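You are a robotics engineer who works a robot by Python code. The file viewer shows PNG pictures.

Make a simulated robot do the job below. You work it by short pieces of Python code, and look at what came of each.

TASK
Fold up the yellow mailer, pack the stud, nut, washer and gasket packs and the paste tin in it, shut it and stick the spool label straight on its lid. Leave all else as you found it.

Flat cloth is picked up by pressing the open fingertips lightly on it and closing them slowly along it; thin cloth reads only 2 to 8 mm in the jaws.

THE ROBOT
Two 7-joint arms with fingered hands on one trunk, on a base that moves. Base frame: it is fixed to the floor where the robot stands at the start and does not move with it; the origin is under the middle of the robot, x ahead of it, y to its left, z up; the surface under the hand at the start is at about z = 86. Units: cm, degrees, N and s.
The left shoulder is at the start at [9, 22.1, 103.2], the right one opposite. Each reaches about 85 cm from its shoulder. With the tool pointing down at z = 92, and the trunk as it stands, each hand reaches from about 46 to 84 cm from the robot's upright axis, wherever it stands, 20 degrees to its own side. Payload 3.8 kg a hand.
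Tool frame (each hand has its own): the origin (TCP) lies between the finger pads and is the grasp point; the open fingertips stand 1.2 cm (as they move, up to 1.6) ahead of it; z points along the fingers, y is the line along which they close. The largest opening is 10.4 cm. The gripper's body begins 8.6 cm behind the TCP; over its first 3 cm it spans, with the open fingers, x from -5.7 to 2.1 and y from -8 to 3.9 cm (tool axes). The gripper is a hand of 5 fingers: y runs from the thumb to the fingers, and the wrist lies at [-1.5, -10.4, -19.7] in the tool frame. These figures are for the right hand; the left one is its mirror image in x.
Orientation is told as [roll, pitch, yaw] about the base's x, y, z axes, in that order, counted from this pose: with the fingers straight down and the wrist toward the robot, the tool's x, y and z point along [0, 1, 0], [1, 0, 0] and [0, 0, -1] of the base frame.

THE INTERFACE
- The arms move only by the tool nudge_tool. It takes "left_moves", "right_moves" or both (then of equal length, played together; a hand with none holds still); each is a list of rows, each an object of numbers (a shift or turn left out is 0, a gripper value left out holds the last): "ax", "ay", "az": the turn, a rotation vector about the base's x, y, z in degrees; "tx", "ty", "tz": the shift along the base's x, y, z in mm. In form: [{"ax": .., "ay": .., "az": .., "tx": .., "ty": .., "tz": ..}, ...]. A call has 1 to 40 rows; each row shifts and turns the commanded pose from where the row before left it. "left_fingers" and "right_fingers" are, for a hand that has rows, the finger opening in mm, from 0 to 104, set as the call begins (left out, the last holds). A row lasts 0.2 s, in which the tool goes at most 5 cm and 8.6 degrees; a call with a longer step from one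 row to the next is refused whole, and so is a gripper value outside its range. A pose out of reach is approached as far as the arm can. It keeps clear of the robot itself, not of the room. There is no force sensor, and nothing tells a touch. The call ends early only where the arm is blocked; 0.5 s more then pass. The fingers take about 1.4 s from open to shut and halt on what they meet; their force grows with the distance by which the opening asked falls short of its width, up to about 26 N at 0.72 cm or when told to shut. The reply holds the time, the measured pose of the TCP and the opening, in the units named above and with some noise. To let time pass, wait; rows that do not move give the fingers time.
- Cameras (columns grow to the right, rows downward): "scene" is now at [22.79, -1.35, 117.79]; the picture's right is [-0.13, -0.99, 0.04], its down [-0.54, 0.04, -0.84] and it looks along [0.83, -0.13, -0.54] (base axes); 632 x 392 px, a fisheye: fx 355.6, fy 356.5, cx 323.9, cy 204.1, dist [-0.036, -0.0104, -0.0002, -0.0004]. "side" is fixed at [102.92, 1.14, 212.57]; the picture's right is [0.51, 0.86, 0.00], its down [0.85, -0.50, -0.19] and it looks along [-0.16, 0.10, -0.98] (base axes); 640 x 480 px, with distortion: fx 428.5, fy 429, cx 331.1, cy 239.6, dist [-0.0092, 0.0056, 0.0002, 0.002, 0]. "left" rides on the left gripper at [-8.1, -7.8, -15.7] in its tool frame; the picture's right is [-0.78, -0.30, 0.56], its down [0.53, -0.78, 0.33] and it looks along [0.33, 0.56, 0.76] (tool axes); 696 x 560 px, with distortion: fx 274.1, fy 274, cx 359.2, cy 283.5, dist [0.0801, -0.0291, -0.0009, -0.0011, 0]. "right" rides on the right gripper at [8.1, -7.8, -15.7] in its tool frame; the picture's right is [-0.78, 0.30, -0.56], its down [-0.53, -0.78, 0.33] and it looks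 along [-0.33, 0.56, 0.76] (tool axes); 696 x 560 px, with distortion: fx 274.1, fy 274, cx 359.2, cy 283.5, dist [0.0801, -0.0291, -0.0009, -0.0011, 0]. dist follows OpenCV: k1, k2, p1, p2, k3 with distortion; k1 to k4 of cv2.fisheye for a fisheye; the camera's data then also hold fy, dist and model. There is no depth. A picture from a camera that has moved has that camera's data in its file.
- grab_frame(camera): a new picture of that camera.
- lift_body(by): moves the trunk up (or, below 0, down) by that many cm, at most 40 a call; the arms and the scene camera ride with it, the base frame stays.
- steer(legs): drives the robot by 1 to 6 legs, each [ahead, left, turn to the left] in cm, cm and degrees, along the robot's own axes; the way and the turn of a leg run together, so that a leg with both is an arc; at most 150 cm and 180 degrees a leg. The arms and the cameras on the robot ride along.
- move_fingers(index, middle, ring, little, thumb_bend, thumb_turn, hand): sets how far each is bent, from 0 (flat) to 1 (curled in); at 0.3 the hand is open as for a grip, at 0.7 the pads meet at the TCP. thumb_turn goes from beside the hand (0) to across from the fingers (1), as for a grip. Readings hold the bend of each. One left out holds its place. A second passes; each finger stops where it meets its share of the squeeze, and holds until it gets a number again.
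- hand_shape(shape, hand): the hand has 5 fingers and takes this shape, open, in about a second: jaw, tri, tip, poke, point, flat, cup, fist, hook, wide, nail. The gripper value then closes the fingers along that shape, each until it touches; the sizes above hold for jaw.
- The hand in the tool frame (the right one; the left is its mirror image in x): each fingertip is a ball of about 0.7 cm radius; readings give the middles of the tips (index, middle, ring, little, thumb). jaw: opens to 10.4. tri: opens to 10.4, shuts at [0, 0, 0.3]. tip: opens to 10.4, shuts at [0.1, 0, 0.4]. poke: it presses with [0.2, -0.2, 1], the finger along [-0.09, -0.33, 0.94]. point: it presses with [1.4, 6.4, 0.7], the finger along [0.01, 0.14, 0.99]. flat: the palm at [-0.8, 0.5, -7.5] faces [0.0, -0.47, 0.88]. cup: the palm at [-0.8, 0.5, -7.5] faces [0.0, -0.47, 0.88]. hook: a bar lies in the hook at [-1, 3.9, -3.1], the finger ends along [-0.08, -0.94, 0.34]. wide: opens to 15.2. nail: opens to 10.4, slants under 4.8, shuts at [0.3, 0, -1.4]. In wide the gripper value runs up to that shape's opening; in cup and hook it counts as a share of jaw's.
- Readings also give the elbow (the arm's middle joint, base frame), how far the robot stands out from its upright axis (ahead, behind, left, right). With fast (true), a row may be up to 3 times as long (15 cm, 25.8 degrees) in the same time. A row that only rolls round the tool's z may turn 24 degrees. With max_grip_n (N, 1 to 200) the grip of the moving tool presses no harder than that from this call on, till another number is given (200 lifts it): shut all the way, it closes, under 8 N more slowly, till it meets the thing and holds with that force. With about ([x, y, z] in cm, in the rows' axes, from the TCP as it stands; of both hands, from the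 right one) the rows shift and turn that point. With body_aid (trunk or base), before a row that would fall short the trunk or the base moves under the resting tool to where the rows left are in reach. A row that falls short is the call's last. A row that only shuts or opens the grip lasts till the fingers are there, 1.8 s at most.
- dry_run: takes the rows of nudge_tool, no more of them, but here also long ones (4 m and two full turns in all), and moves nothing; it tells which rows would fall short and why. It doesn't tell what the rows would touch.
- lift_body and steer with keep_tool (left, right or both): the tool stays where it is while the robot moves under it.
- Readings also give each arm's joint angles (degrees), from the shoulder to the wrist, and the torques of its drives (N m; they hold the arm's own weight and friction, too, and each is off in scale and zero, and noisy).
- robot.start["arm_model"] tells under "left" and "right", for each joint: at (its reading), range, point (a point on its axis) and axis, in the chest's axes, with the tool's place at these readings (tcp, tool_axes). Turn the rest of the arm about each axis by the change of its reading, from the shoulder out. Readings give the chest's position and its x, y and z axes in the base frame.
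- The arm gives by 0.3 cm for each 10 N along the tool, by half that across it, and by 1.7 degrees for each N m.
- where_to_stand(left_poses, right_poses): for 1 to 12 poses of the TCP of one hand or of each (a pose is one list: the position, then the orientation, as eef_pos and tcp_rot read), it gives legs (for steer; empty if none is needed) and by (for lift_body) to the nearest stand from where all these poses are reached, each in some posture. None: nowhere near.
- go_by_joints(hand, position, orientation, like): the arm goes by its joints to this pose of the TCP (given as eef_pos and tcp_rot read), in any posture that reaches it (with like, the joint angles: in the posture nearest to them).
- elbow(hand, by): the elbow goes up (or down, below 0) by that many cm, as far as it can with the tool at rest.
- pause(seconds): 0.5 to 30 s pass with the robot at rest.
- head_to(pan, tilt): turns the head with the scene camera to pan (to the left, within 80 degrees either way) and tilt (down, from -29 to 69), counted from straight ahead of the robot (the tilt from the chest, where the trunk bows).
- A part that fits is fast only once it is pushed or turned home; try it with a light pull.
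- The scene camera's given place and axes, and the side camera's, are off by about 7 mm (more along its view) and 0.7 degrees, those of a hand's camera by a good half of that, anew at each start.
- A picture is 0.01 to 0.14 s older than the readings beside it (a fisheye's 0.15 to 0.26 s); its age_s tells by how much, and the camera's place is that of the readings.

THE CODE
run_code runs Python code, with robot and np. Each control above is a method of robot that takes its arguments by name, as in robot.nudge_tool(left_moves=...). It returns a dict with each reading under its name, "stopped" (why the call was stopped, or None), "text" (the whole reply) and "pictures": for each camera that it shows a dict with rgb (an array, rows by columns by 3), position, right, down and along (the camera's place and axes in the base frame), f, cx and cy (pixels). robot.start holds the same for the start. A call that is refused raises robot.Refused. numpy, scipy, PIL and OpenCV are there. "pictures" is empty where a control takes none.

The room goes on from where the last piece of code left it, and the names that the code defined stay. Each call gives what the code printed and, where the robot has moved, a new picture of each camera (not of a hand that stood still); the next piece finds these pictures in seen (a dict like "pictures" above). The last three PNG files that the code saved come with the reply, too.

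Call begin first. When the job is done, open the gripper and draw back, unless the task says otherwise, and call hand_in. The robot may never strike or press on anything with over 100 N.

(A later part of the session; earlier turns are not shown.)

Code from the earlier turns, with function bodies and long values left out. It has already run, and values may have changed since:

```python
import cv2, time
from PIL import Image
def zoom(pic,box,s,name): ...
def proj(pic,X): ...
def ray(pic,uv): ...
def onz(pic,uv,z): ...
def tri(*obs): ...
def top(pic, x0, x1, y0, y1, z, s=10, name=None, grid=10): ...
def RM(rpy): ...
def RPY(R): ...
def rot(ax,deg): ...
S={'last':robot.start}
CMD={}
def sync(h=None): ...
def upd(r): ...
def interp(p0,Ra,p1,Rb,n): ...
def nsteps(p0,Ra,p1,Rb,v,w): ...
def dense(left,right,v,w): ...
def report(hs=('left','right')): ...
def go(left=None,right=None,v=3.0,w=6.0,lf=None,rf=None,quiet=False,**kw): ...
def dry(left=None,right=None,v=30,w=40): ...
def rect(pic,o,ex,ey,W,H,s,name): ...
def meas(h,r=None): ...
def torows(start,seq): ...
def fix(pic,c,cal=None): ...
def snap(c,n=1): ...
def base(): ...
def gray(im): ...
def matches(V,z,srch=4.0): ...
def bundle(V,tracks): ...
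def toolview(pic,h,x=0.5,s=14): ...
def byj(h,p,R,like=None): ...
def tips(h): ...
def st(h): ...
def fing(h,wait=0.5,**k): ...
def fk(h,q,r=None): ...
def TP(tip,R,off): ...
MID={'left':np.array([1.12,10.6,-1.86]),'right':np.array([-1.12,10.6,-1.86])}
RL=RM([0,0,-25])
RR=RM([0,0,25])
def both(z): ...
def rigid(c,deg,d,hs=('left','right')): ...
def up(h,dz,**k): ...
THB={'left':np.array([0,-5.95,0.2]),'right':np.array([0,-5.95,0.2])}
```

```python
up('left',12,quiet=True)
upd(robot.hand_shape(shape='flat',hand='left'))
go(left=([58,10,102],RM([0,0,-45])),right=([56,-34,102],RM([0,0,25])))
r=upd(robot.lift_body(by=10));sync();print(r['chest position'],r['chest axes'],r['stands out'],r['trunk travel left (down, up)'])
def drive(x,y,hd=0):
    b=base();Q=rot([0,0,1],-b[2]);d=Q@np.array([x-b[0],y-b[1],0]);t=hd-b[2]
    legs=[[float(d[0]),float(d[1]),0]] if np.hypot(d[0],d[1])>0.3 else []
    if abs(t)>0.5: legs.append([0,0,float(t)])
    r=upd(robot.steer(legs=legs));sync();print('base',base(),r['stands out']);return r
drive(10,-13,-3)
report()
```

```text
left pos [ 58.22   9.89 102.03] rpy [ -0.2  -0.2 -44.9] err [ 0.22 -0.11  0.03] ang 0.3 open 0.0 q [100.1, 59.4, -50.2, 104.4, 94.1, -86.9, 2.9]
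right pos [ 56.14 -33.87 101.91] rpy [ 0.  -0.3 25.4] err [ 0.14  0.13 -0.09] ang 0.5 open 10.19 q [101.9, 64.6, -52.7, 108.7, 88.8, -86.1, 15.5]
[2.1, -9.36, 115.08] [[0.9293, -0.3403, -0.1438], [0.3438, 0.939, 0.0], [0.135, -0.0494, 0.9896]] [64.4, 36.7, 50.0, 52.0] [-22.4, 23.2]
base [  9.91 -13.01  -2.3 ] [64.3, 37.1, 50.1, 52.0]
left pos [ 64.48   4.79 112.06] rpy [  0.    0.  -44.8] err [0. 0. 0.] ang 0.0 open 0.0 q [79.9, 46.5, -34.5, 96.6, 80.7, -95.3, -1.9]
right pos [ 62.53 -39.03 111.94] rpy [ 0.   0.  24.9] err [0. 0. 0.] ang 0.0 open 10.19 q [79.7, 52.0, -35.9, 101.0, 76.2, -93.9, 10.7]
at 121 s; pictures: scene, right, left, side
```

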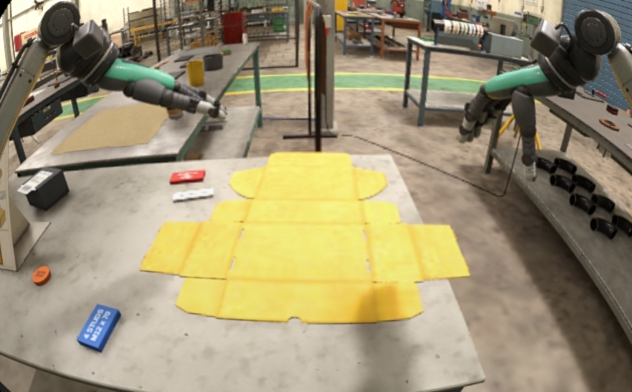

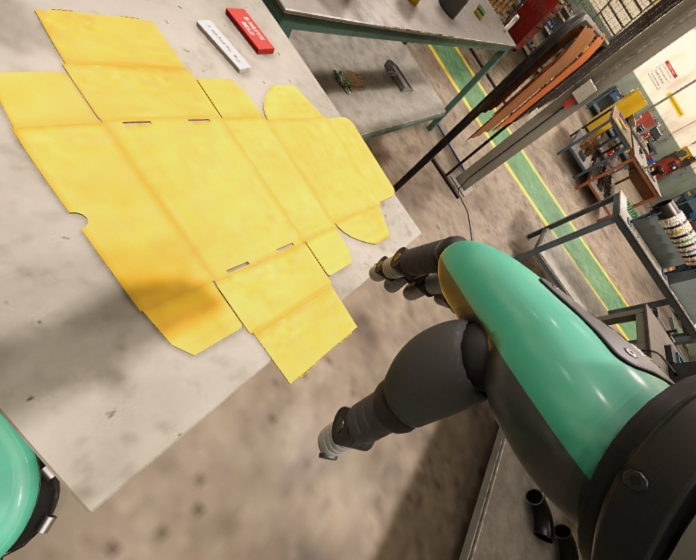

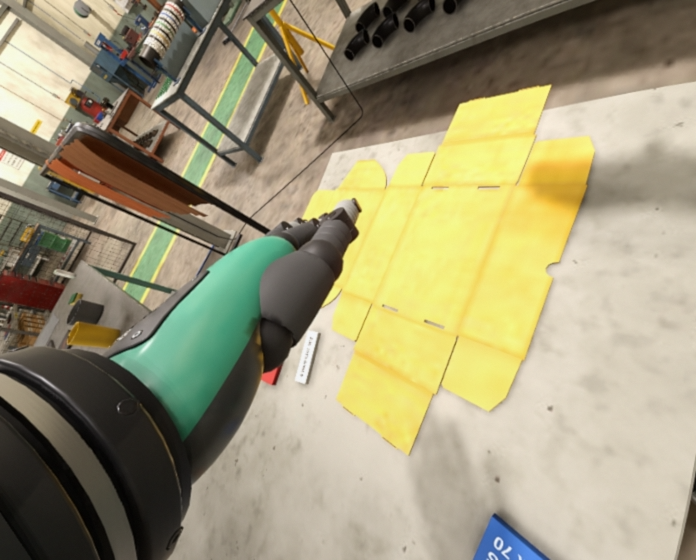

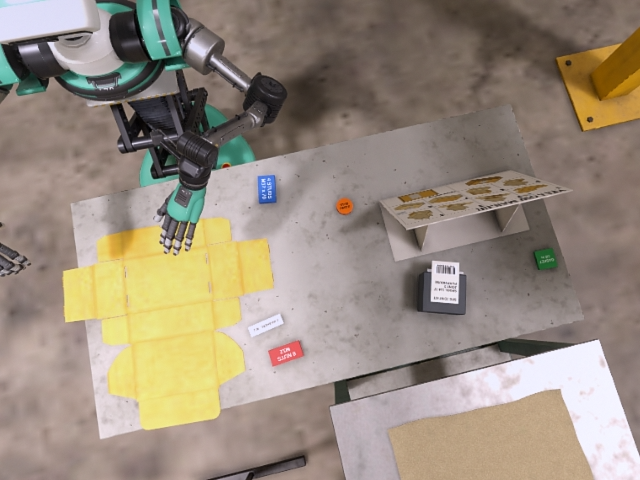

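```python
upd(robot.head_to(pan=0,tilt=40))
ZB=86.05
DM=dict(A=8.25,B=12.6,hf=8.65,hb=8.45,lid=16.1,lw=11.75,tk=8.0,so=8.75,ss=0.6,si=8.4,eb=12.35)
def panels(bp,ang):
    # bp=(x,y,yaw); ang dict of fold angles; returns name->(pts, frame(o,ex,ey,n))
    g=lambda k:ang.get(k,0.0);D=DM;A=D['A'];B=D['B']
    Q=rot([0,0,1],bp[2]);o=np.array([bp[0],bp[1],ZB]);a,b,n=Q.T
    out={}
    def mk(name,o,h,d,n,th,poly):
        t=np.radians(th);d2=np.cos(t)*d+np.sin(t)*n;n2=-np.sin(t)*d+np.cos(t)*n
        out[name]=(np.array([o+h*u+d2*v for u,v in poly]),(o,h,d2,n2));return d2,n2
    out['base']=(np.array([o+a*u+b*v for u,v in [(-A,-B),(-A,B),(A,B),(A,-B)]]),(o,b,a,n))
    R4=lambda w,h:[(-w,0),(-w,h),(w,h),(w,0)]
    ear=[(0.15,0),(0.15,7.7),(6.5,7.7),(8.0,5.3),(8.35,0)]
    of=o-a*A;df,nf=mk('F',of,b,-a,n,g('F'),R4(D['eb'],D['hf']))
    ob=o+a*A;db,nb=mk('K',ob,b,a,n,g('K'),R4(D['eb'],D['hb']))
    ol=ob+db*D['hb'];dl,nl=mk('L',ol,b,db,nb,g('L'),R4(D['lw'],D['lid']))
    mk('T',ol+dl*D['lid'],b,dl,nl,g('T'),[(-11.3,0),(-11.3,6.6),(-10.9,7.6),(-9.9,8),(9.9,8),(10.9,7.6),(11.3,6.6),(11.3,0)])
    for s,c in [(1,'l'),(-1,'r')]:
        mk('F'+c,of+b*s*D['eb'],df,b*s,nf,g('F'+c),ear)
        mk('K'+c,ob+b*s*D['eb'],db,b*s,nb,g('K'+c),ear)
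        mk('W'+c,ol+b*s*D['lw'],dl,b*s,nl,g('W'+c),[(0.35,0),(0.7,1.8),(2.0,4.0),(4.4,6.2),(7.3,7.9),(12.9,7.9),(15.6,0)])
        os_=o+b*s*B;d1,n1=mk('S'+c,os_,a,b*s,n,g('S'+c),R4(8.3,D['so']))
        o2=os_+d1*D['so'];d2,n2=mk('M'+c,o2,a,d1,n1,g('I'+c)/2,R4(7.7,D['ss']))
        mk('I'+c,o2+d2*D['ss'],a,d2,n2,g('I'+c)/2,R4(7.7,D['si']))
    return out
BP=np.array([74.7,-13.1,-3.6]);ANG={}
def overlay(pic,s=2,bp=None,ang=None,box=None,pts=None,draw=True):
    im=cv2.resize(pic['rgb'],None,fx=s,fy=s,interpolation=cv2.INTER_CUBIC)
    if draw:
      for k,(Pp,fr) in panels(BP if bp is None else bp,ANG if ang is None else ang).items():
        Pd=np.concatenate([np.linspace(Pp[i],Pp[(i+1)%len(Pp)],8) for i in range(len(Pp))])
        uv=(proj(pic,Pd)+0.5)*s-0.5
        for u,v in zip(uv[:-1],uv[1:]):
            if min(u.min(),v.min())>-3000: cv2.line(im,tuple(np.round(u*8).astype(int).tolist()),tuple(np.round(v*8).astype(int).tolist()),(255,0,60),1,cv2.LINE_AA,3)
    if pts is not None:
        for u in (proj(pic,pts)+0.5)*s-0.5: cv2.circle(im,(int(u[0]),int(u[1])),4,(0,80,255),1,cv2.LINE_AA)
    if box is not None: im=im[int(box[1]*s):int(box[3]*s),int(box[0]*s):int(box[2]*s)]
    return im
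def sv(im,name='a.png'): Image.fromarray(im).save(name)
Lp=snap('left',3);Rp=snap('right',3);Sp=snap('scene',3)
sv(overlay(Lp,3.2,box=(280,70,620,470)),'a.png');sv(overlay(Rp,3,box=(0,0,420,400)),'b.png');sv(overlay(Sp,3,box=(120,40,500,260)),'c.png')
```

```text
at 122 s; pictures: scene, side, a.png, b.png, c.png
```

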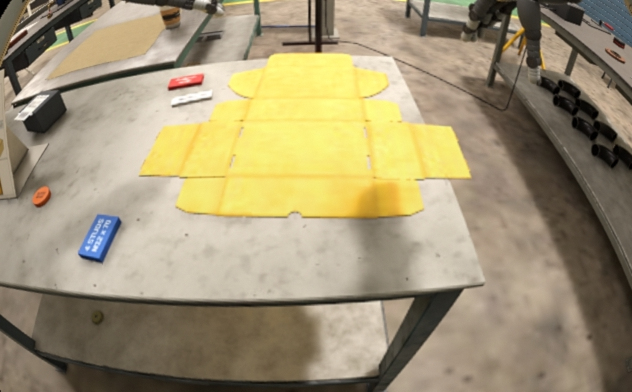

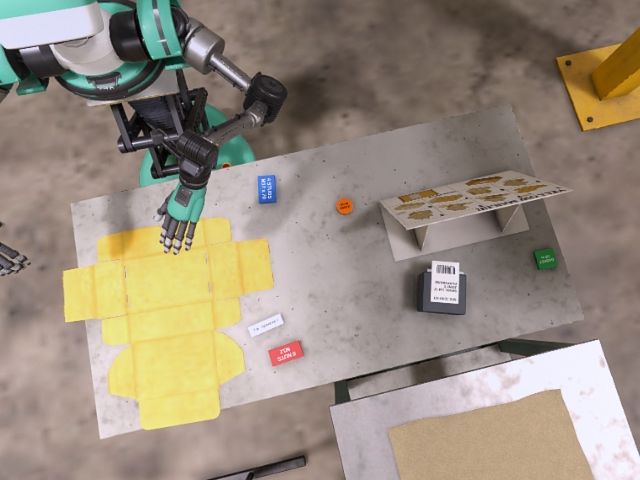

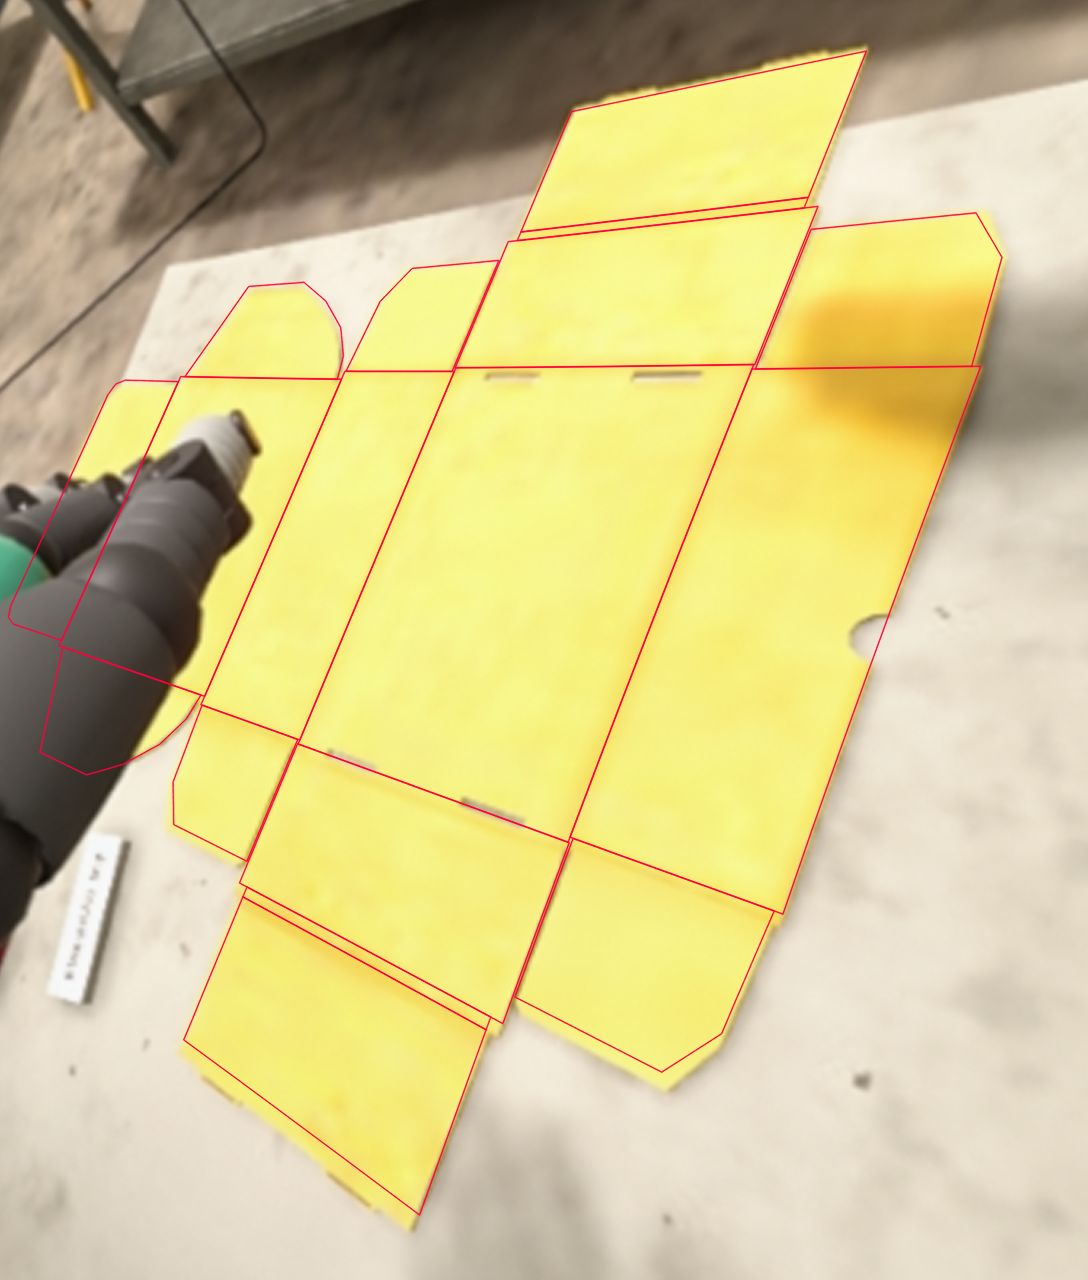

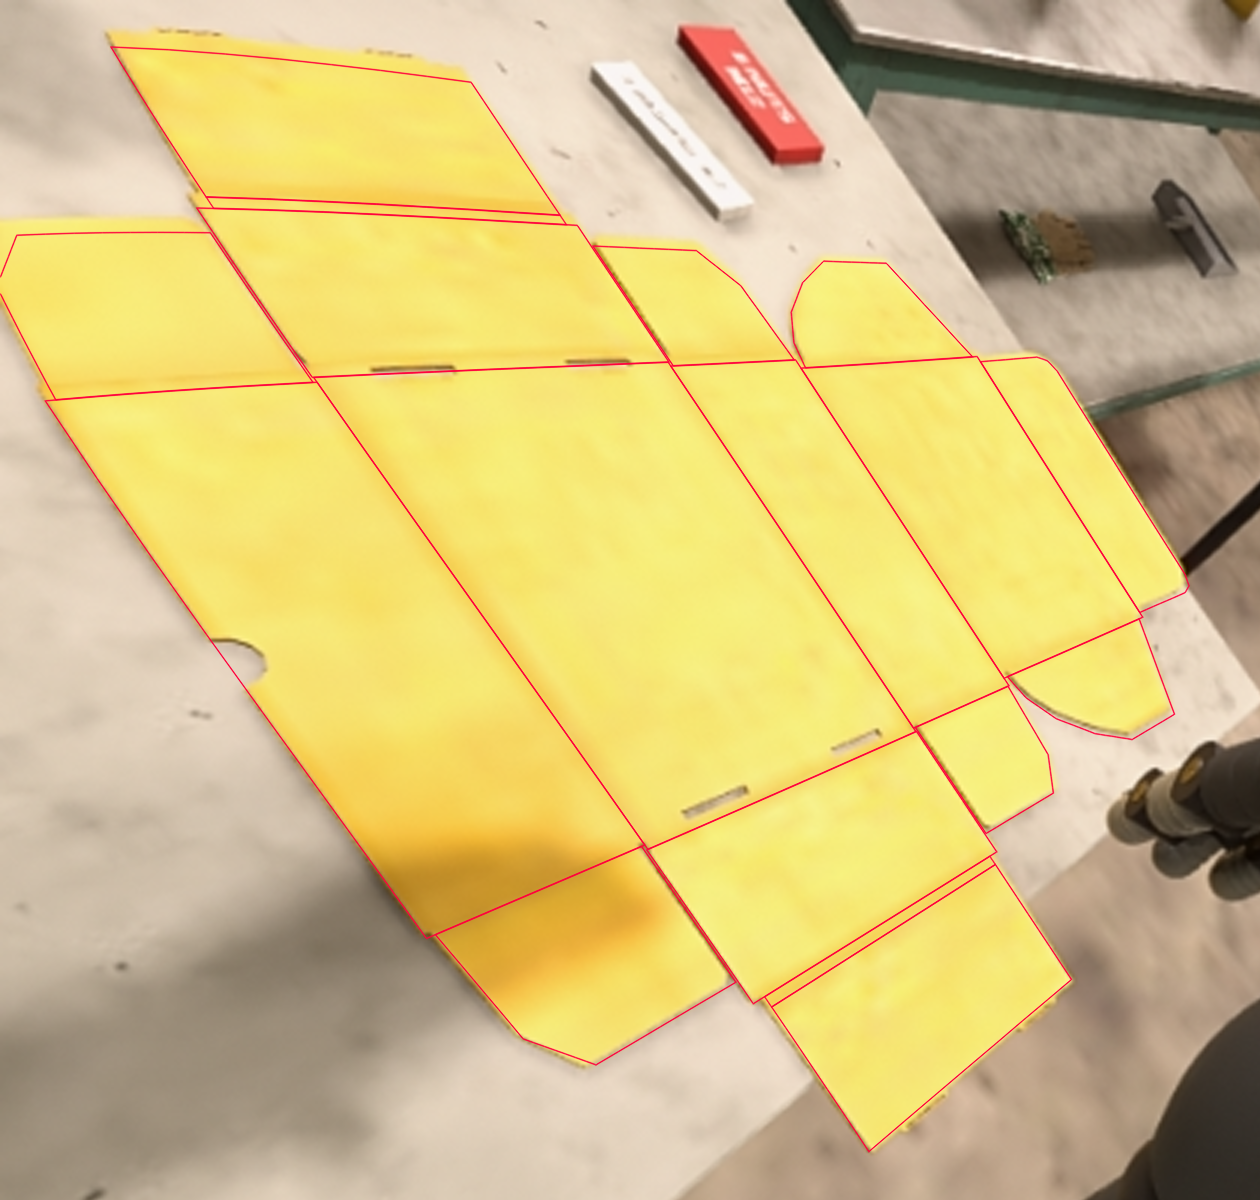

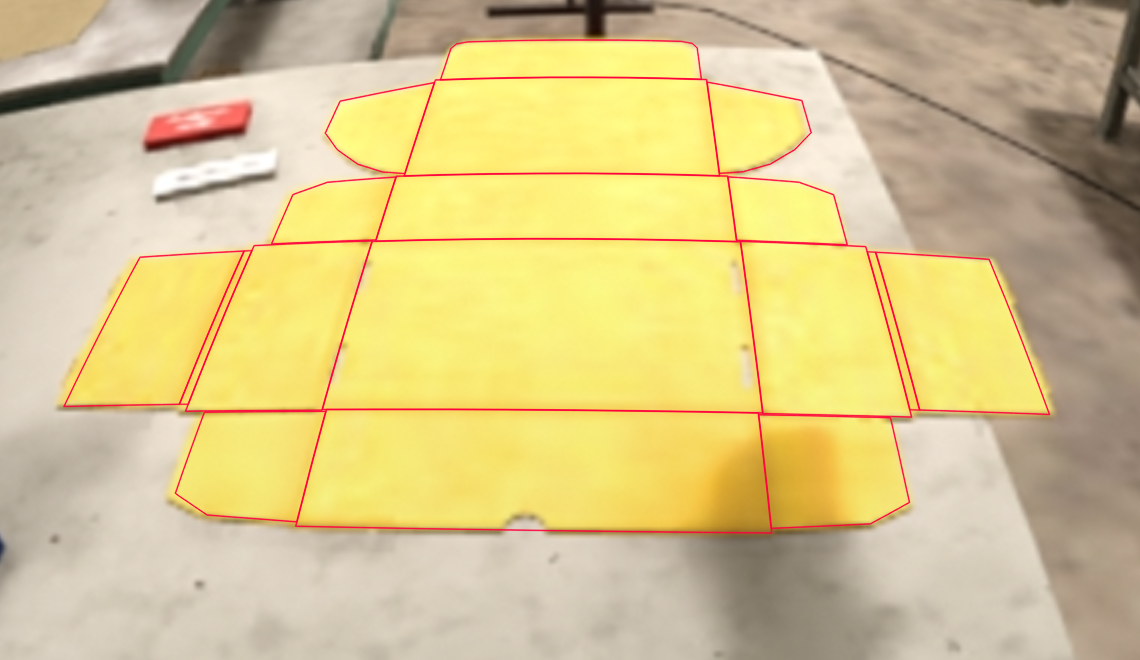

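```python
DM.update(B=12.7,eb=12.45,si=8.5,so=8.8)
BP=np.array([74.7,-12.95,-3.6])
def bx(a,b,h=0):  # box coords -> work frame
    return np.array([BP[0],BP[1],ZB])+rot([0,0,1],BP[2])@np.array([a,b,h],float)
def RB(r,p,y): return RM([r,p,y+BP[2]])
RL=RB(0,0,-80);RR=RB(0,-50,15)
tl=lambda z:TP(bx(1,3,z),RL,MID['left'])
tr=lambda a,z:TP(bx(a,-7,z),RR,THB['right'])
print(dry(left=[tl(8),tl(0)],right=[tr(-19.5,8),tr(-19.5,1)])[:150])
go(left=tl(8),right=tr(-19.5,9))
go(left=tl(2),right=tr(-19.5,3),v=2)
go(left=tl(0.1),v=1,quiet=True);st('left')
for z in [1.6,1.3,1.1,0.9]:
    go(right=tr(-19.5,z),v=1,quiet=True);st('right')
```

```text
every row is in reach
left fingertips at the last pose, as now bent (base frame): [[67.5, -30.7, 86.3], [69.4, -32.4, 86.2], [71.7, -32.0, 86.6], [74.
left pos [73.63  0.44 92.18] rpy [  0.   -0.3 -83.7] err [ 0.03  0.05 -0.01] ang 0.3 open 0.0 q [74.9, 25.5, -42.3, 53.7, 84.0, -87.9, -63.3]
right pos [ 58.26 -17.95  99.83] rpy [ -0.1 -50.3  11.5] err [-0.13  0.04  0.09] ang 0.3 open 10.19 q [36.6, 40.0, -56.2, 138.0, -26.7, -65.0, 65.0]
left pos [73.6   0.46 86.08] rpy [ -0.   -0.3 -83.6] err [ 0.01  0.07 -0.11] ang 0.3 open 0.0 q [70.2, 24.2, -42.6, 50.7, 82.7, -83.2, -68.1]
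right pos [ 58.45 -17.91  93.85] rpy [ -0.1 -50.3  11.6] err [0.05 0.07 0.11] ang 0.3 open 10.19 q [30.6, 41.0, -59.4, 132.3, -37.8, -58.8, 72.9]
left cmd [73.59  0.39 84.29] err [0.07 0.05 0.14] rot [-1.  -0.3  0.2] bend [0.0, 0.0, 0.0, 0.0, 0.71, 0.0] tipz [86.81 86.69 87.08 88.23 89.23] tq [14.36, 1.09, 3.84, 4.43, 0.34, 0.24, -0.06]
right cmd [ 58.4  -17.99  92.34] err [ 0.01 -0.01 -0.05] rot [-0.  -0.3  0.1] bend [0.31, 0.3, 0.3, 0.3, 0.3, 0.97] tipz [96.51 96.56 96.9  97.94 87.56] tq [9.07, 0.94, 7.01, 7.77, -0.64, 0.35, -0.02]
right cmd [ 58.4  -17.99  92.04] err [-0.14 -0.06  0.14] rot [-0.1 -0.3  0. ] bend [0.31, 0.3, 0.3, 0.3, 0.3, 0.97] tipz [96.4  96.45 96.79 97.83 87.45] tq [9.23, 1.25, 7.03, 7.54, -0.62, 0.3, -0.03]
right cmd [ 58.4  -17.99  91.84] err [-0.12 -0.03  0.12] rot [-0.  -0.3  0.1] bend [0.31, 0.3, 0.3, 0.3, 0.3, 0.97] tipz [96.18 96.23 96.57 97.61 87.23] tq [8.93, 1.11, 6.87, 7.95, -0.72, 0.33, 0.0]
right cmd [ 58.4  -17.99  91.64] err [-0.15 -0.15  0.11] rot [-0.  -0.3  0. ] bend [0.31, 0.3, 0.3, 0.3, 0.3, 0.97] tipz [95.97 96.02 96.36 97.4  87.02] tq [8.98, 1.86, 7.09, 7.49, -0.67, 0.38, 0.01]
at 130 s; pictures: scene, right, left, side
```

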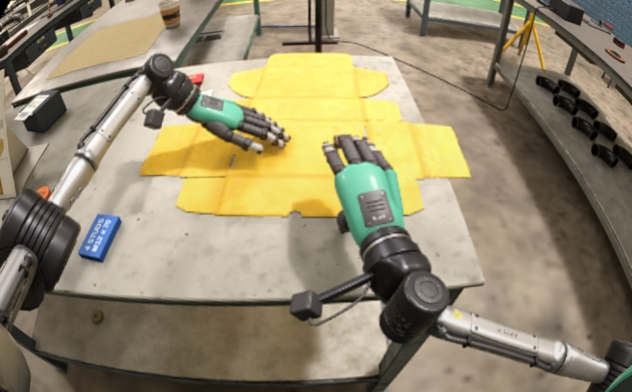

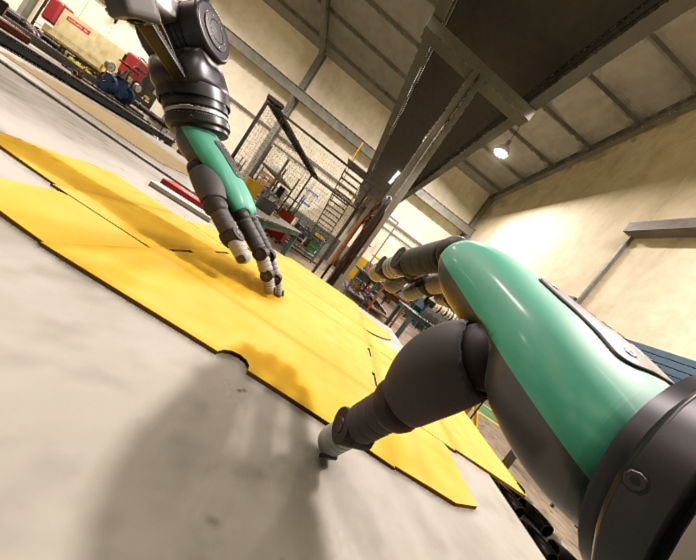

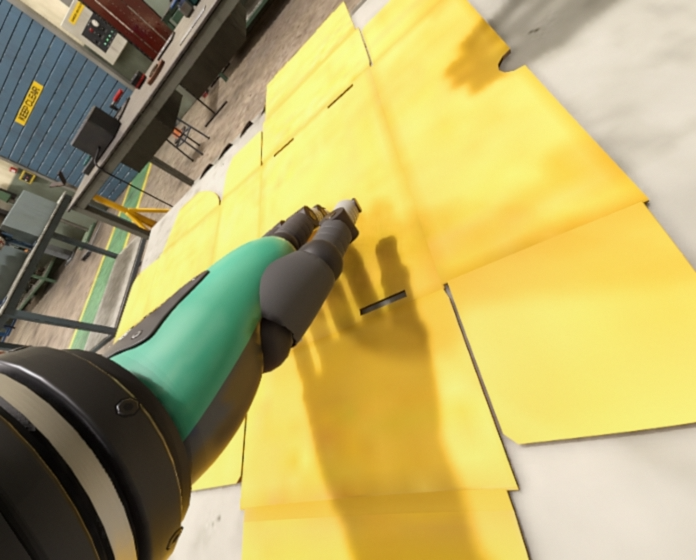

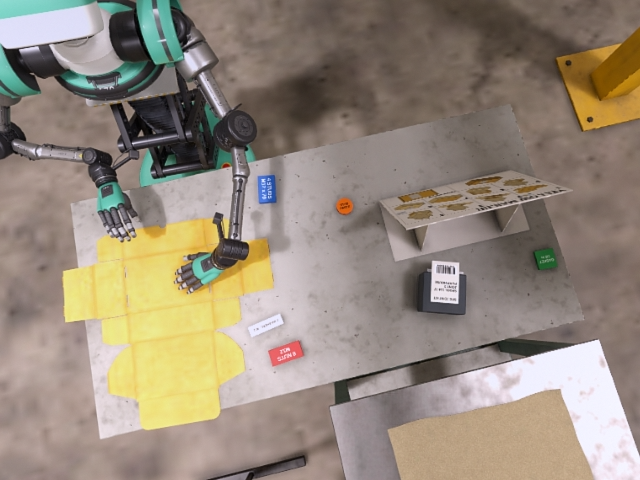

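```python
for z in [0.75,0.6,0.45]:
    go(right=tr(-19.5,z),v=1,quiet=True);st('right')
Rp=snap('right',3)
sv(overlay(Rp,9,box=(270,385,400,490),draw=False))
```

```text
right cmd [ 58.4  -17.99  91.49] err [-0.11  0.03  0.11] rot [-0.1 -0.2  0. ] bend [0.31, 0.3, 0.3, 0.3, 0.3, 0.97] tipz [95.81 95.86 96.2  97.25 86.98] tq [8.85, 1.54, 5.95, 7.24, -0.4, 0.27, -0.01]
right cmd [ 58.4  -17.99  91.34] err [-0.14  0.01  0.21] rot [-0.  -0.1  0.1] bend [0.31, 0.3, 0.3, 0.3, 0.35, 0.97] tipz [95.76 95.8  96.14 97.19 87.02] tq [8.09, 2.48, 5.27, 5.9, -0.24, 0.2, -0.07]
right cmd [ 58.4  -17.99  91.19] err [-0.19 -0.11  0.28] rot [-0.  -0.1  0.1] bend [0.31, 0.3, 0.3, 0.3, 0.34, 0.98] tipz [95.68 95.72 96.06 97.11 86.94] tq [6.8, 1.74, 4.34, 4.14, 0.0, 0.11, -0.15]
at 133 s; pictures: scene, right, side, a.png
```

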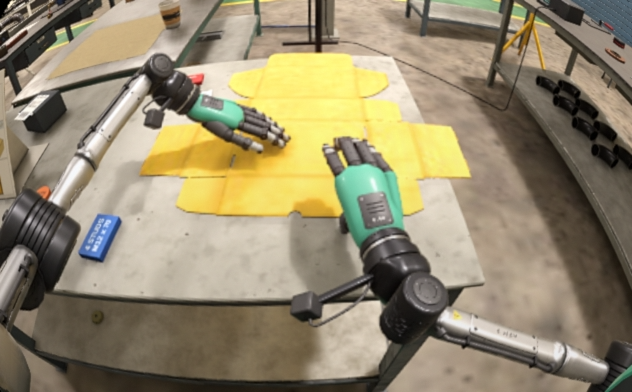

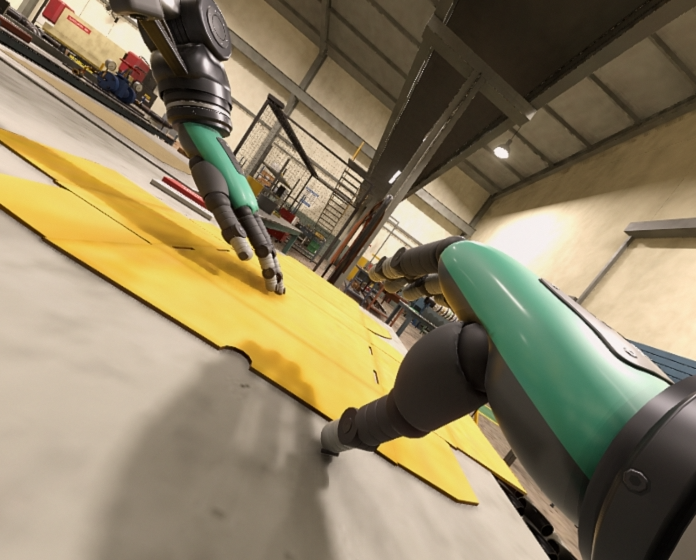

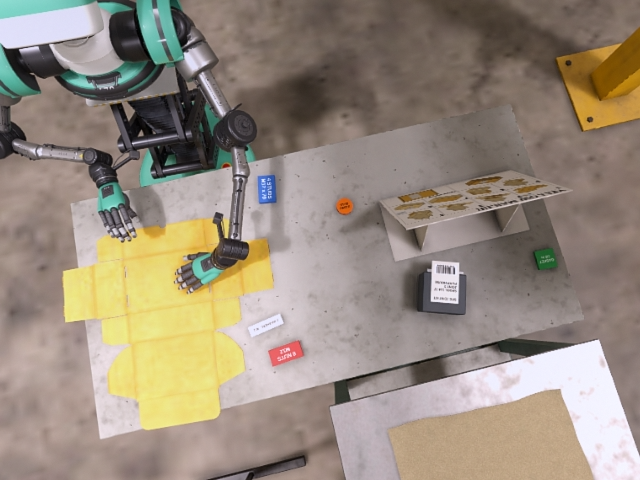

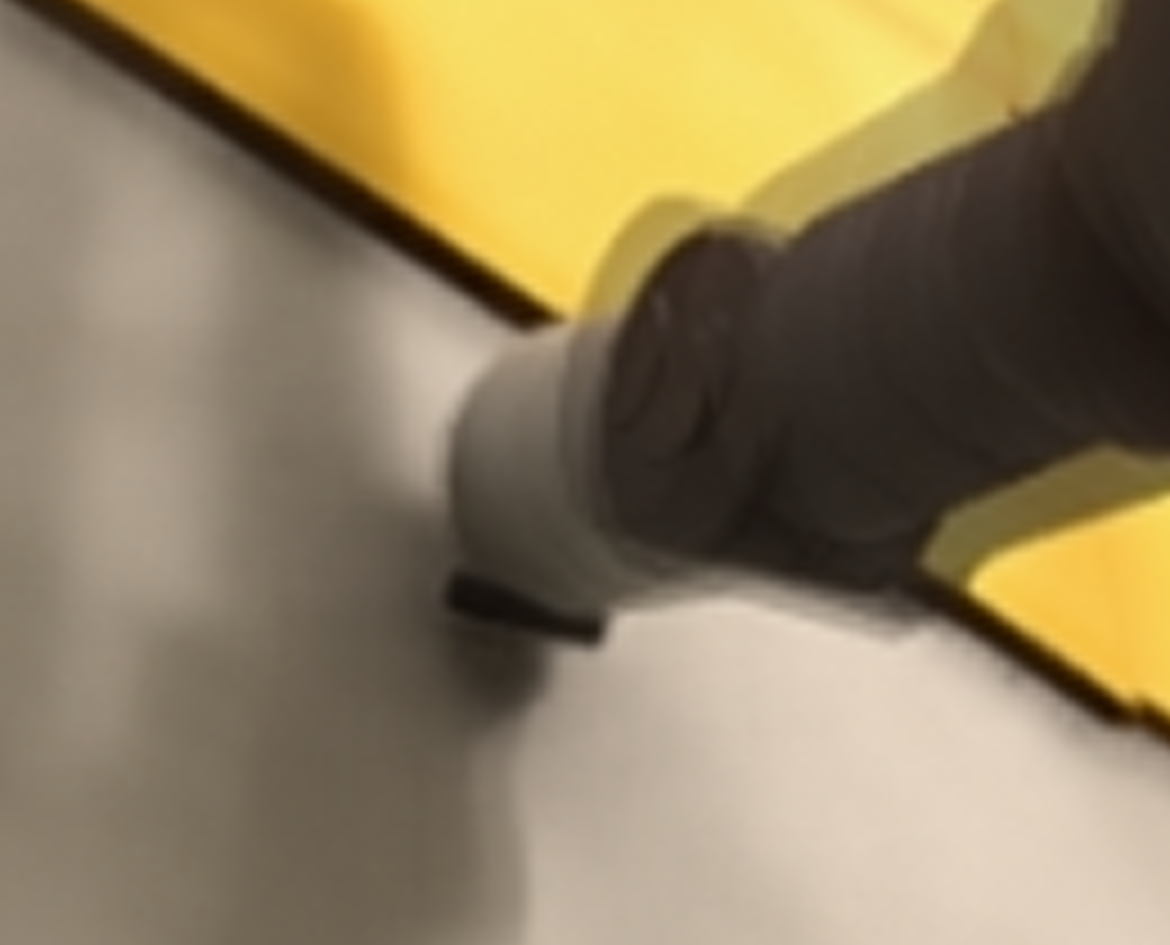

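```python
ims=[]
for a in [-18.2,-17.5,-17.0,-16.4]:
    go(right=tr(a,0.65),v=0.4,quiet=True);st('right');robot.pause(seconds=0.5)
    ims.append(overlay(snap('right'),3.5,box=(210,330,390,490),draw=False))
sv(np.vstack([np.hstack(ims[:2]),np.hstack(ims[2:])]))
```

```text
right cmd [ 59.7  -18.07  91.39] err [-0.11  0.09  0.14] rot [-0.1  0.1  0. ] bend [0.31, 0.3, 0.3, 0.3, 0.33, 1.0] tipz [95.72 95.77 96.11 97.17 86.98] tq [8.7, 1.53, 6.54, 5.88, -0.48, 0.42, 0.05]
right cmd [ 60.39 -18.11  91.39] err [-0.24  0.08  0.25] rot [-0.1 -0.1 -0.1] bend [0.31, 0.3, 0.3, 0.3, 0.34, 0.99] tipz [95.85 95.9  96.24 97.28 87.02] tq [8.78, 2.16, 6.23, 5.45, -0.38, 0.17, -0.15]
right cmd [ 60.89 -18.14  91.39] err [-0.15 -0.15  0.26] rot [ 0.  -0.2 -0. ] bend [0.31, 0.3, 0.3, 0.3, 0.35, 0.97] tipz [95.86 95.91 96.25 97.29 86.99] tq [9.55, 2.56, 6.77, 5.56, -0.38, -0.02, -0.19]
right cmd [ 61.49 -18.18  91.39] err [-0.3  -0.14  0.01] rot [-0.   0.2 -0.1] bend [0.31, 0.3, 0.3, 0.3, 0.37, 0.97] tipz [95.59 95.63 95.97 97.02 86.96] tq [10.66, 1.13, 8.2, 5.57, -0.72, 0.19, -0.04]
at 143 s; pictures: scene, right, side, a.png
```

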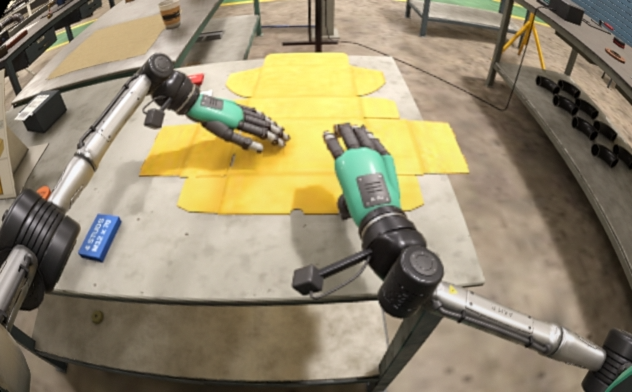

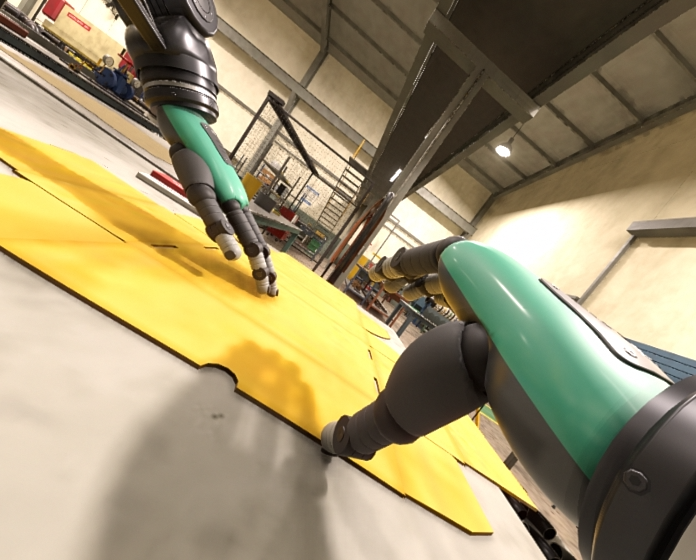

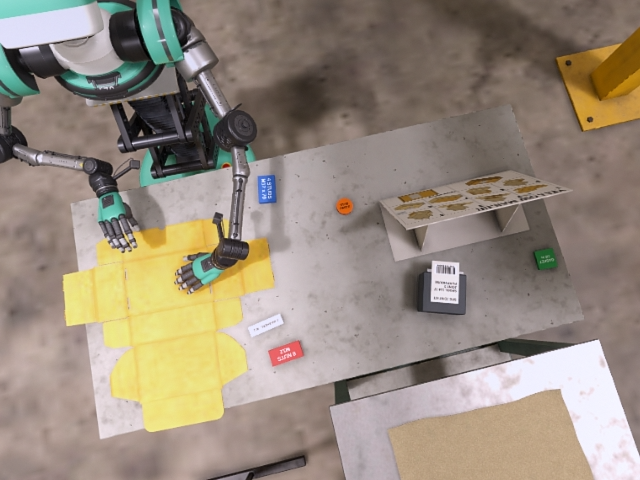

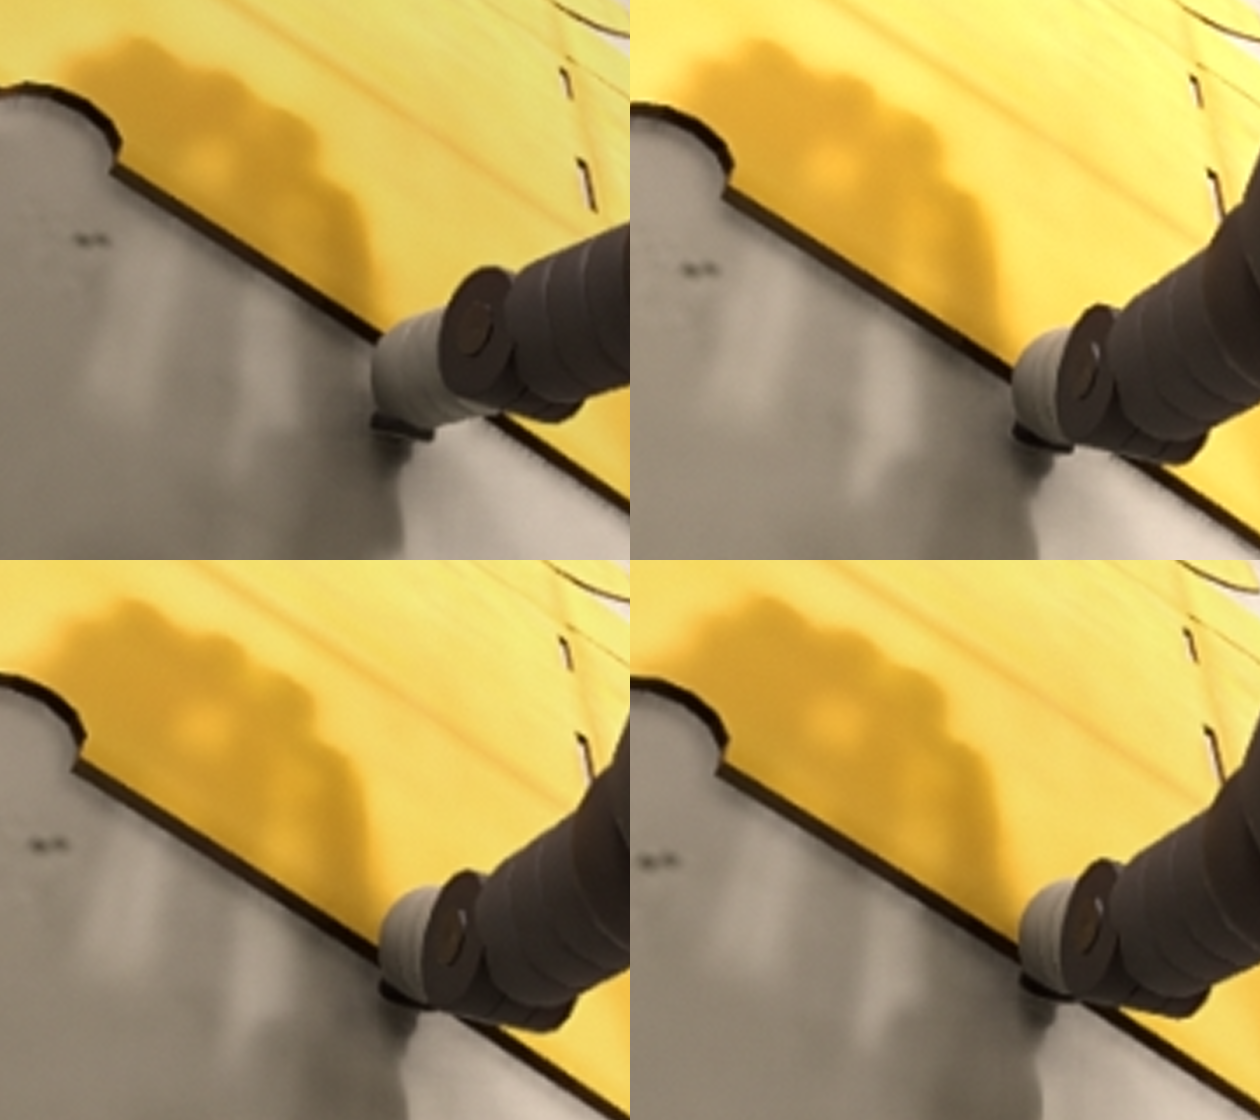

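```python
ims=[]
for a,z in [(-16.4,1.2),(-16.3,1.8),(-16.1,2.6),(-15.8,3.4)]:
    go(right=tr(a,z),v=0.4,quiet=True);st('right');robot.pause(seconds=0.5)
    ims.append(overlay(snap('right'),3.5,box=(210,330,390,490),draw=False))
sv(np.vstack([np.hstack(ims[:2]),np.hstack(ims[2:])]))
```

```text
right cmd [ 61.49 -18.18  91.94] err [-0.04  0.06  0.  ] rot [-0.1 -0.2  0. ] bend [0.31, 0.3, 0.3, 0.3, 0.38, 0.97] tipz [96.15 96.2  96.54 97.59 87.49] tq [10.12, 0.64, 7.8, 7.11, -0.72, 0.47, 0.09]
right cmd [ 61.59 -18.19  92.54] err [-0.   -0.06 -0.06] rot [-0.  -0.3  0.1] bend [0.31, 0.3, 0.3, 0.3, 0.32, 0.97] tipz [96.7  96.75 97.09 98.13 87.74] tq [10.83, 0.5, 8.01, 7.61, -0.58, 0.26, -0.06]
right cmd [ 61.79 -18.2   93.34] err [ 0.01 -0.12 -0.04] rot [-0.  -0.3  0.1] bend [0.31, 0.3, 0.3, 0.3, 0.32, 0.97] tipz [97.52 97.57 97.91 98.95 88.56] tq [10.96, 0.61, 7.86, 7.43, -0.63, 0.3, -0.01]
right cmd [ 62.09 -18.22  94.14] err [-0.04  0.15  0.1 ] rot [-0.  -0.3  0.1] bend [0.31, 0.3, 0.3, 0.3, 0.32, 0.97] tipz [98.46 98.51 98.85 99.89 89.5 ] tq [11.25, 0.68, 7.87, 6.91, -0.62, 0.51, 0.0]
at 151 s; pictures: scene, right, side, a.png
```

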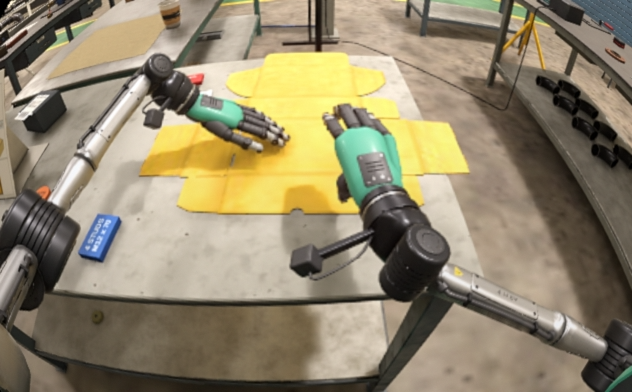

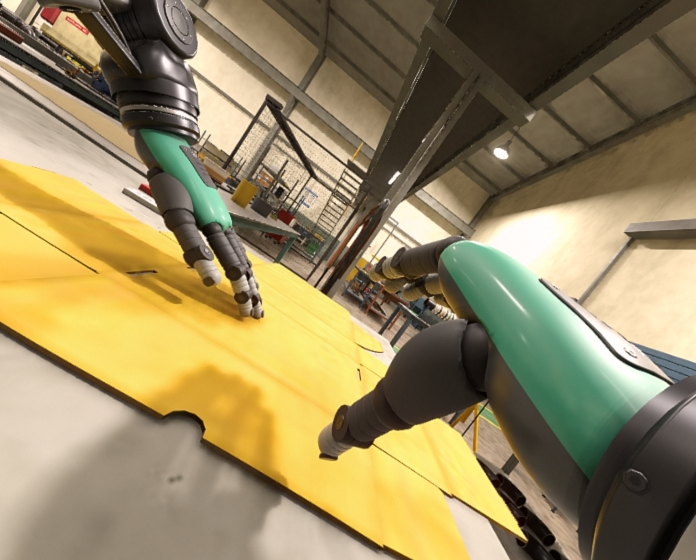

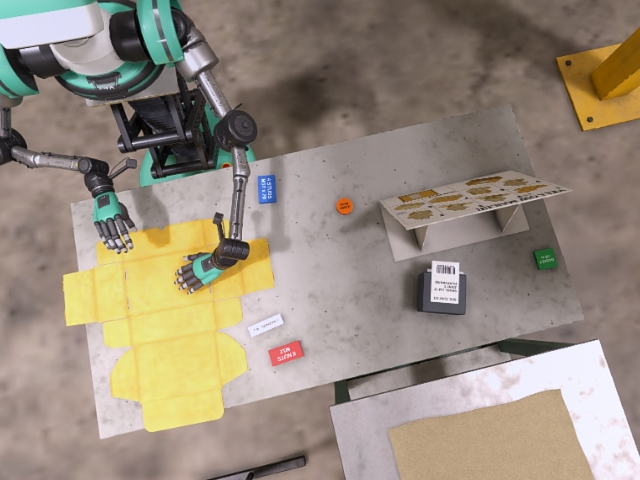

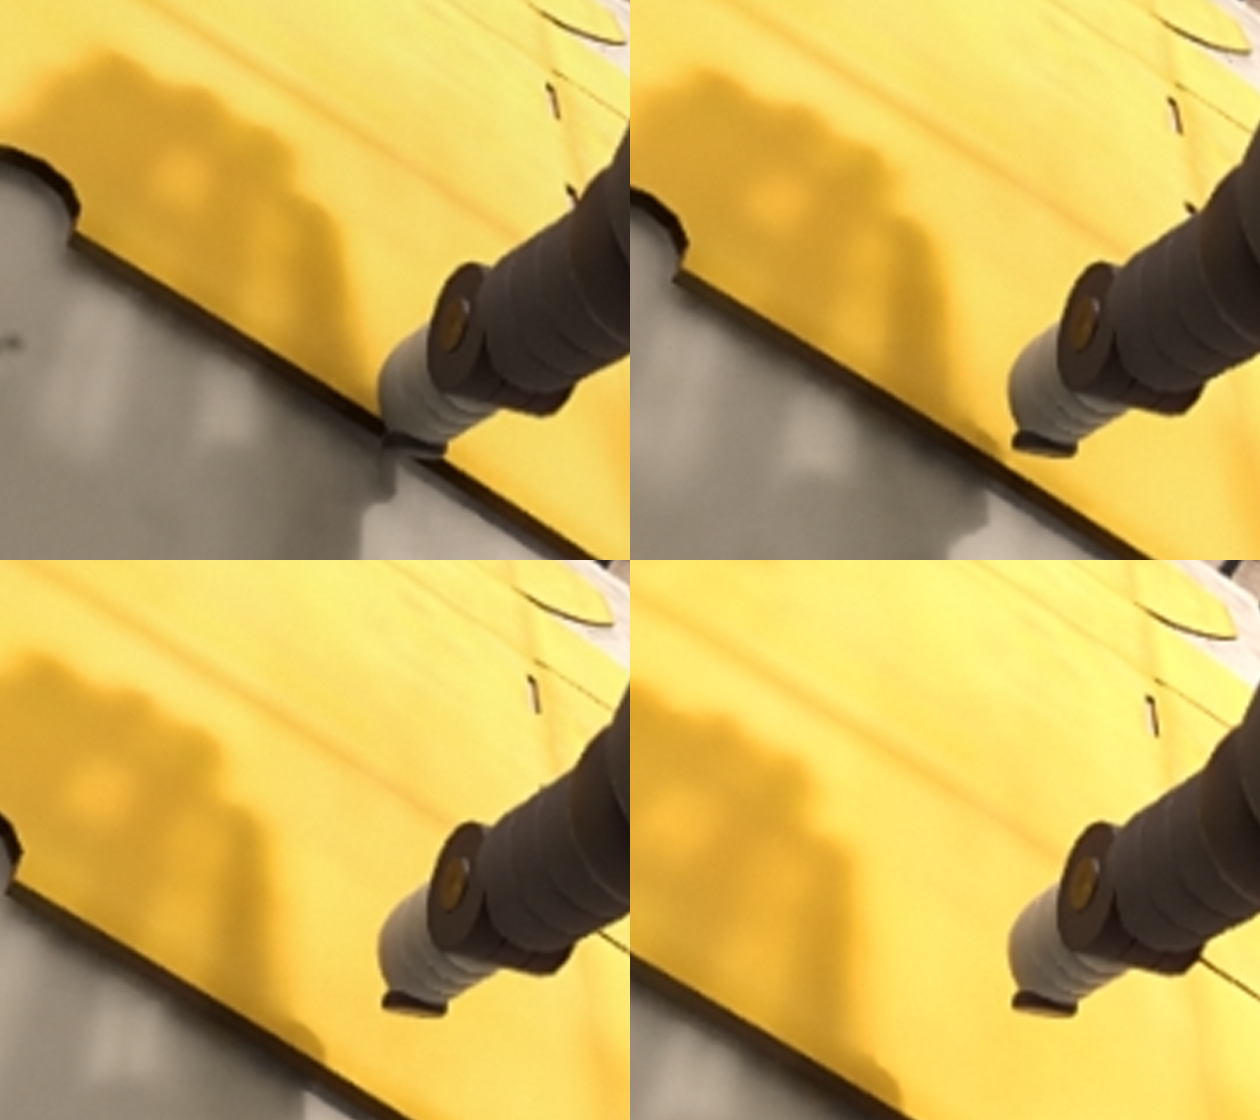

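```python
def capsules(h,r=None):
    r=r or S['last'];p,R=meas(h,r);m=1 if h=='right' else -1
    _,_,pts,_=fk(h,r[h+'_joint angles'],r)
    T=lambda x,y,z:p+R@np.array([m*x,y,z])
    tp=p+np.array(r[h+'_fingertips'])@R.T
    C=[(pts[1],pts[3],7),(pts[3],pts[4],6),(pts[4],pts[5],3.5),(pts[5],T(-1.5,-4.5,-13),4.3),(T(-1.5,-6,-16),T(8.1,-7.8,-15.7),2.4),
       (T(0,-4,-12),T(0.7,2.5,-8),2.0),(T(-3,-4,-12),T(-4,2,-8.3),2.0),(T(-1.5,-4,-12),T(-1.5,3,-8),2.0)]
    kn=[T(1,3,-7.7),T(-1.1,3.2,-7.7),T(-3,2.8,-7.9),T(-4.6,2.2,-8.3),T(0.5,-2.5,-9.5)]
    for i in range(5):
        b=r[h+'_bend'][i]
        if i<4 and b>0.75:
            mid=T([1,-1.1,-2.8,-4.3][i],2.3,-3.3);C+=[(kn[i],mid,1.2),(mid,tp[i],1.4)]
        else: C.append((kn[i],tp[i],1.25 if i<4 else 1.9))
    return C
def robotmask(pic):
    H,W=pic['rgb'].shape[:2];m=np.zeros((H,W),np.uint8)
    for h in ['left','right']:
        for a,b,r in capsules(h):
            X=np.linspace(a,b,max(3,int(np.linalg.norm(b-a)/r*2)));uv=proj(pic,X);d=np.linalg.norm(X-pic['position'],axis=1)
            for u,dd in zip(uv,d):
                if u[0]>-3000 and dd>r*1.3:
                    k=1.0 if pic['model']=='fisheye' else 1+0.7*((u[0]-pic['cx'])**2+(u[1]-pic['cy'])**2)/pic['f']**2
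                    cv2.circle(m,(int(u[0]),int(u[1])),int(pic['f']*r/dd*k)+1,1,-1)
    return m
def yellow(pic):
    im=pic['rgb'].astype(np.float32);r,g,b=im[...,0],im[...,1],im[...,2]
    s=(np.minimum(r,g*1.25)-b)/(r+15)
    return np.clip((s-0.2)/0.12,0,1)*(r>60)
def look(cs=('side','scene','left','right'),wait=0.3):
    if wait: upd(robot.pause(seconds=max(0.5,wait)))
    O={}
    for c in cs:
        p=snap(c);p['Y']=yellow(p);p['M']=1-robotmask(p)*(p['Y']<0.5);O[c]=p
    return O
def sil(pic,pn):
    H,W=pic['rgb'].shape[:2];m=np.zeros((H,W),np.uint8)
    Ps=[np.concatenate([np.linspace(Pp[i],Pp[(i+1)%len(Pp)],5)[:-1] for i in range(len(Pp))]) for Pp,fr in pn.values()]
    uv=proj(pic,np.concatenate(Ps));k=0
    for Pd in Ps:
        u=uv[k:k+len(Pd)];k+=len(Pd);u=u[u[:,0]>-3000]
        if len(u)>2: cv2.fillPoly(m,[np.round(u*16).astype(np.int32)],255,cv2.LINE_8,4)
    return m.astype(np.float32)/255
def fit(O,keys,step=4.0,show=True,pose=True,lo=0.2):
    global BP,ANG
    wt={'side':6.0,'scene':2.0,'left':0.5,'right':0.5}
    def loss(bp,an):
        pn=panels(bp,an)
        return sum(wt[c]*float((np.abs(sil(p,pn)-p['Y'])*p['M']).sum()) for c,p in O.items())
    bp=BP.copy();an=dict(ANG);best=loss(bp,an)
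    ks=([0,1,2] if pose else [])+list(keys)
    while step>=lo:
        for it in range(12):
            imp=False
            for k in ks:
                for sg in (1,-1):
                    while True:
                        b2=bp.copy();a2=dict(an)
                        if k in(0,1):b2[k]+=sg*step*0.2
                        elif k==2:b2[2]+=sg*step*0.4
                        elif isinstance(k,tuple): a2[k[0]]=a2.get(k[0],0)+sg*step;a2[k[1]]=a2.get(k[1],0)-sg*step*k[2]
                        else:a2[k]=a2.get(k,0)+sg*step
                        l=loss(b2,a2)
                        if l<best-2: best,bp,an,imp=l,b2,a2,True
                        else: break
            if not imp:break
        step/=2
    BP,ANG=bp,an;print('BP',BP,{k:round(v,1) for k,v in ANG.items()})
    if show: sheet(O)
def crop(p,size=(640,520),draw=True,pts=None,only=None):
    pn=panels(BP,ANG);uv=proj(p,np.concatenate([v[0] for k,v in pn.items() if only is None or k in only]));uv=uv[uv[:,0]>-3000]
    H,W=p['rgb'].shape[:2]
    if len(uv)<3: lo=np.array([0,0]);hi=np.array([W,H])
    else: lo=np.maximum(uv.min(0)-20,0);hi=np.minimum(uv.max(0)+20,[W,H])
    if (hi-lo).min()<40: lo=np.array([0,0]);hi=np.array([W,H])
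    s=min(size[0]/(hi-lo)[0],size[1]/(hi-lo)[1])
    im=overlay(p,s,box=(*lo,*hi),draw=draw,pts=pts)[:size[1],:size[0]]
    o=np.zeros((size[1],size[0],3),np.uint8);o[:im.shape[0],:im.shape[1]]=im;return o
def sheet(O,name='a.png',draw=True,pts=None,only=None):
    ims=[crop(p,draw=draw,pts=pts,only=only) for p in O.values()]
    if len(ims)%2: ims.append(ims[0]*0)
    sv(np.vstack([np.hstack(ims[i:i+2]) for i in range(0,len(ims),2)]),name)
up('left',9,quiet=True)
go(right=([60,-36,100],RB(0,0,25)),left=([68,12,98],RB(0,0,-30)))
for h in ['left','right']: upd(robot.hand_shape(shape='poke',hand=h))
O=look();t0=time.time();fit(O,[]);print(time.time()-t0)
```

```text
left pos [68.04 12.01 97.99] rpy [  0.1  -0.4 -33.8] err [ 0.04  0.01 -0.01] ang 0.5 open 9.62 q [59.0, 56.9, -33.3, 97.6, 74.1, -76.3, -4.5]
right pos [ 59.9  -35.99 100.05] rpy [-0.1 -0.2 21.6] err [-0.1   0.01  0.05] ang 0.3 open 9.98 q [66.2, 62.2, -44.1, 117.4, 69.8, -77.1, 22.9]
BP [ 75.   -12.75  -2.4 ] {}
1.3643865585327148
at 157 s; pictures: scene, right, left, side, a.png
```

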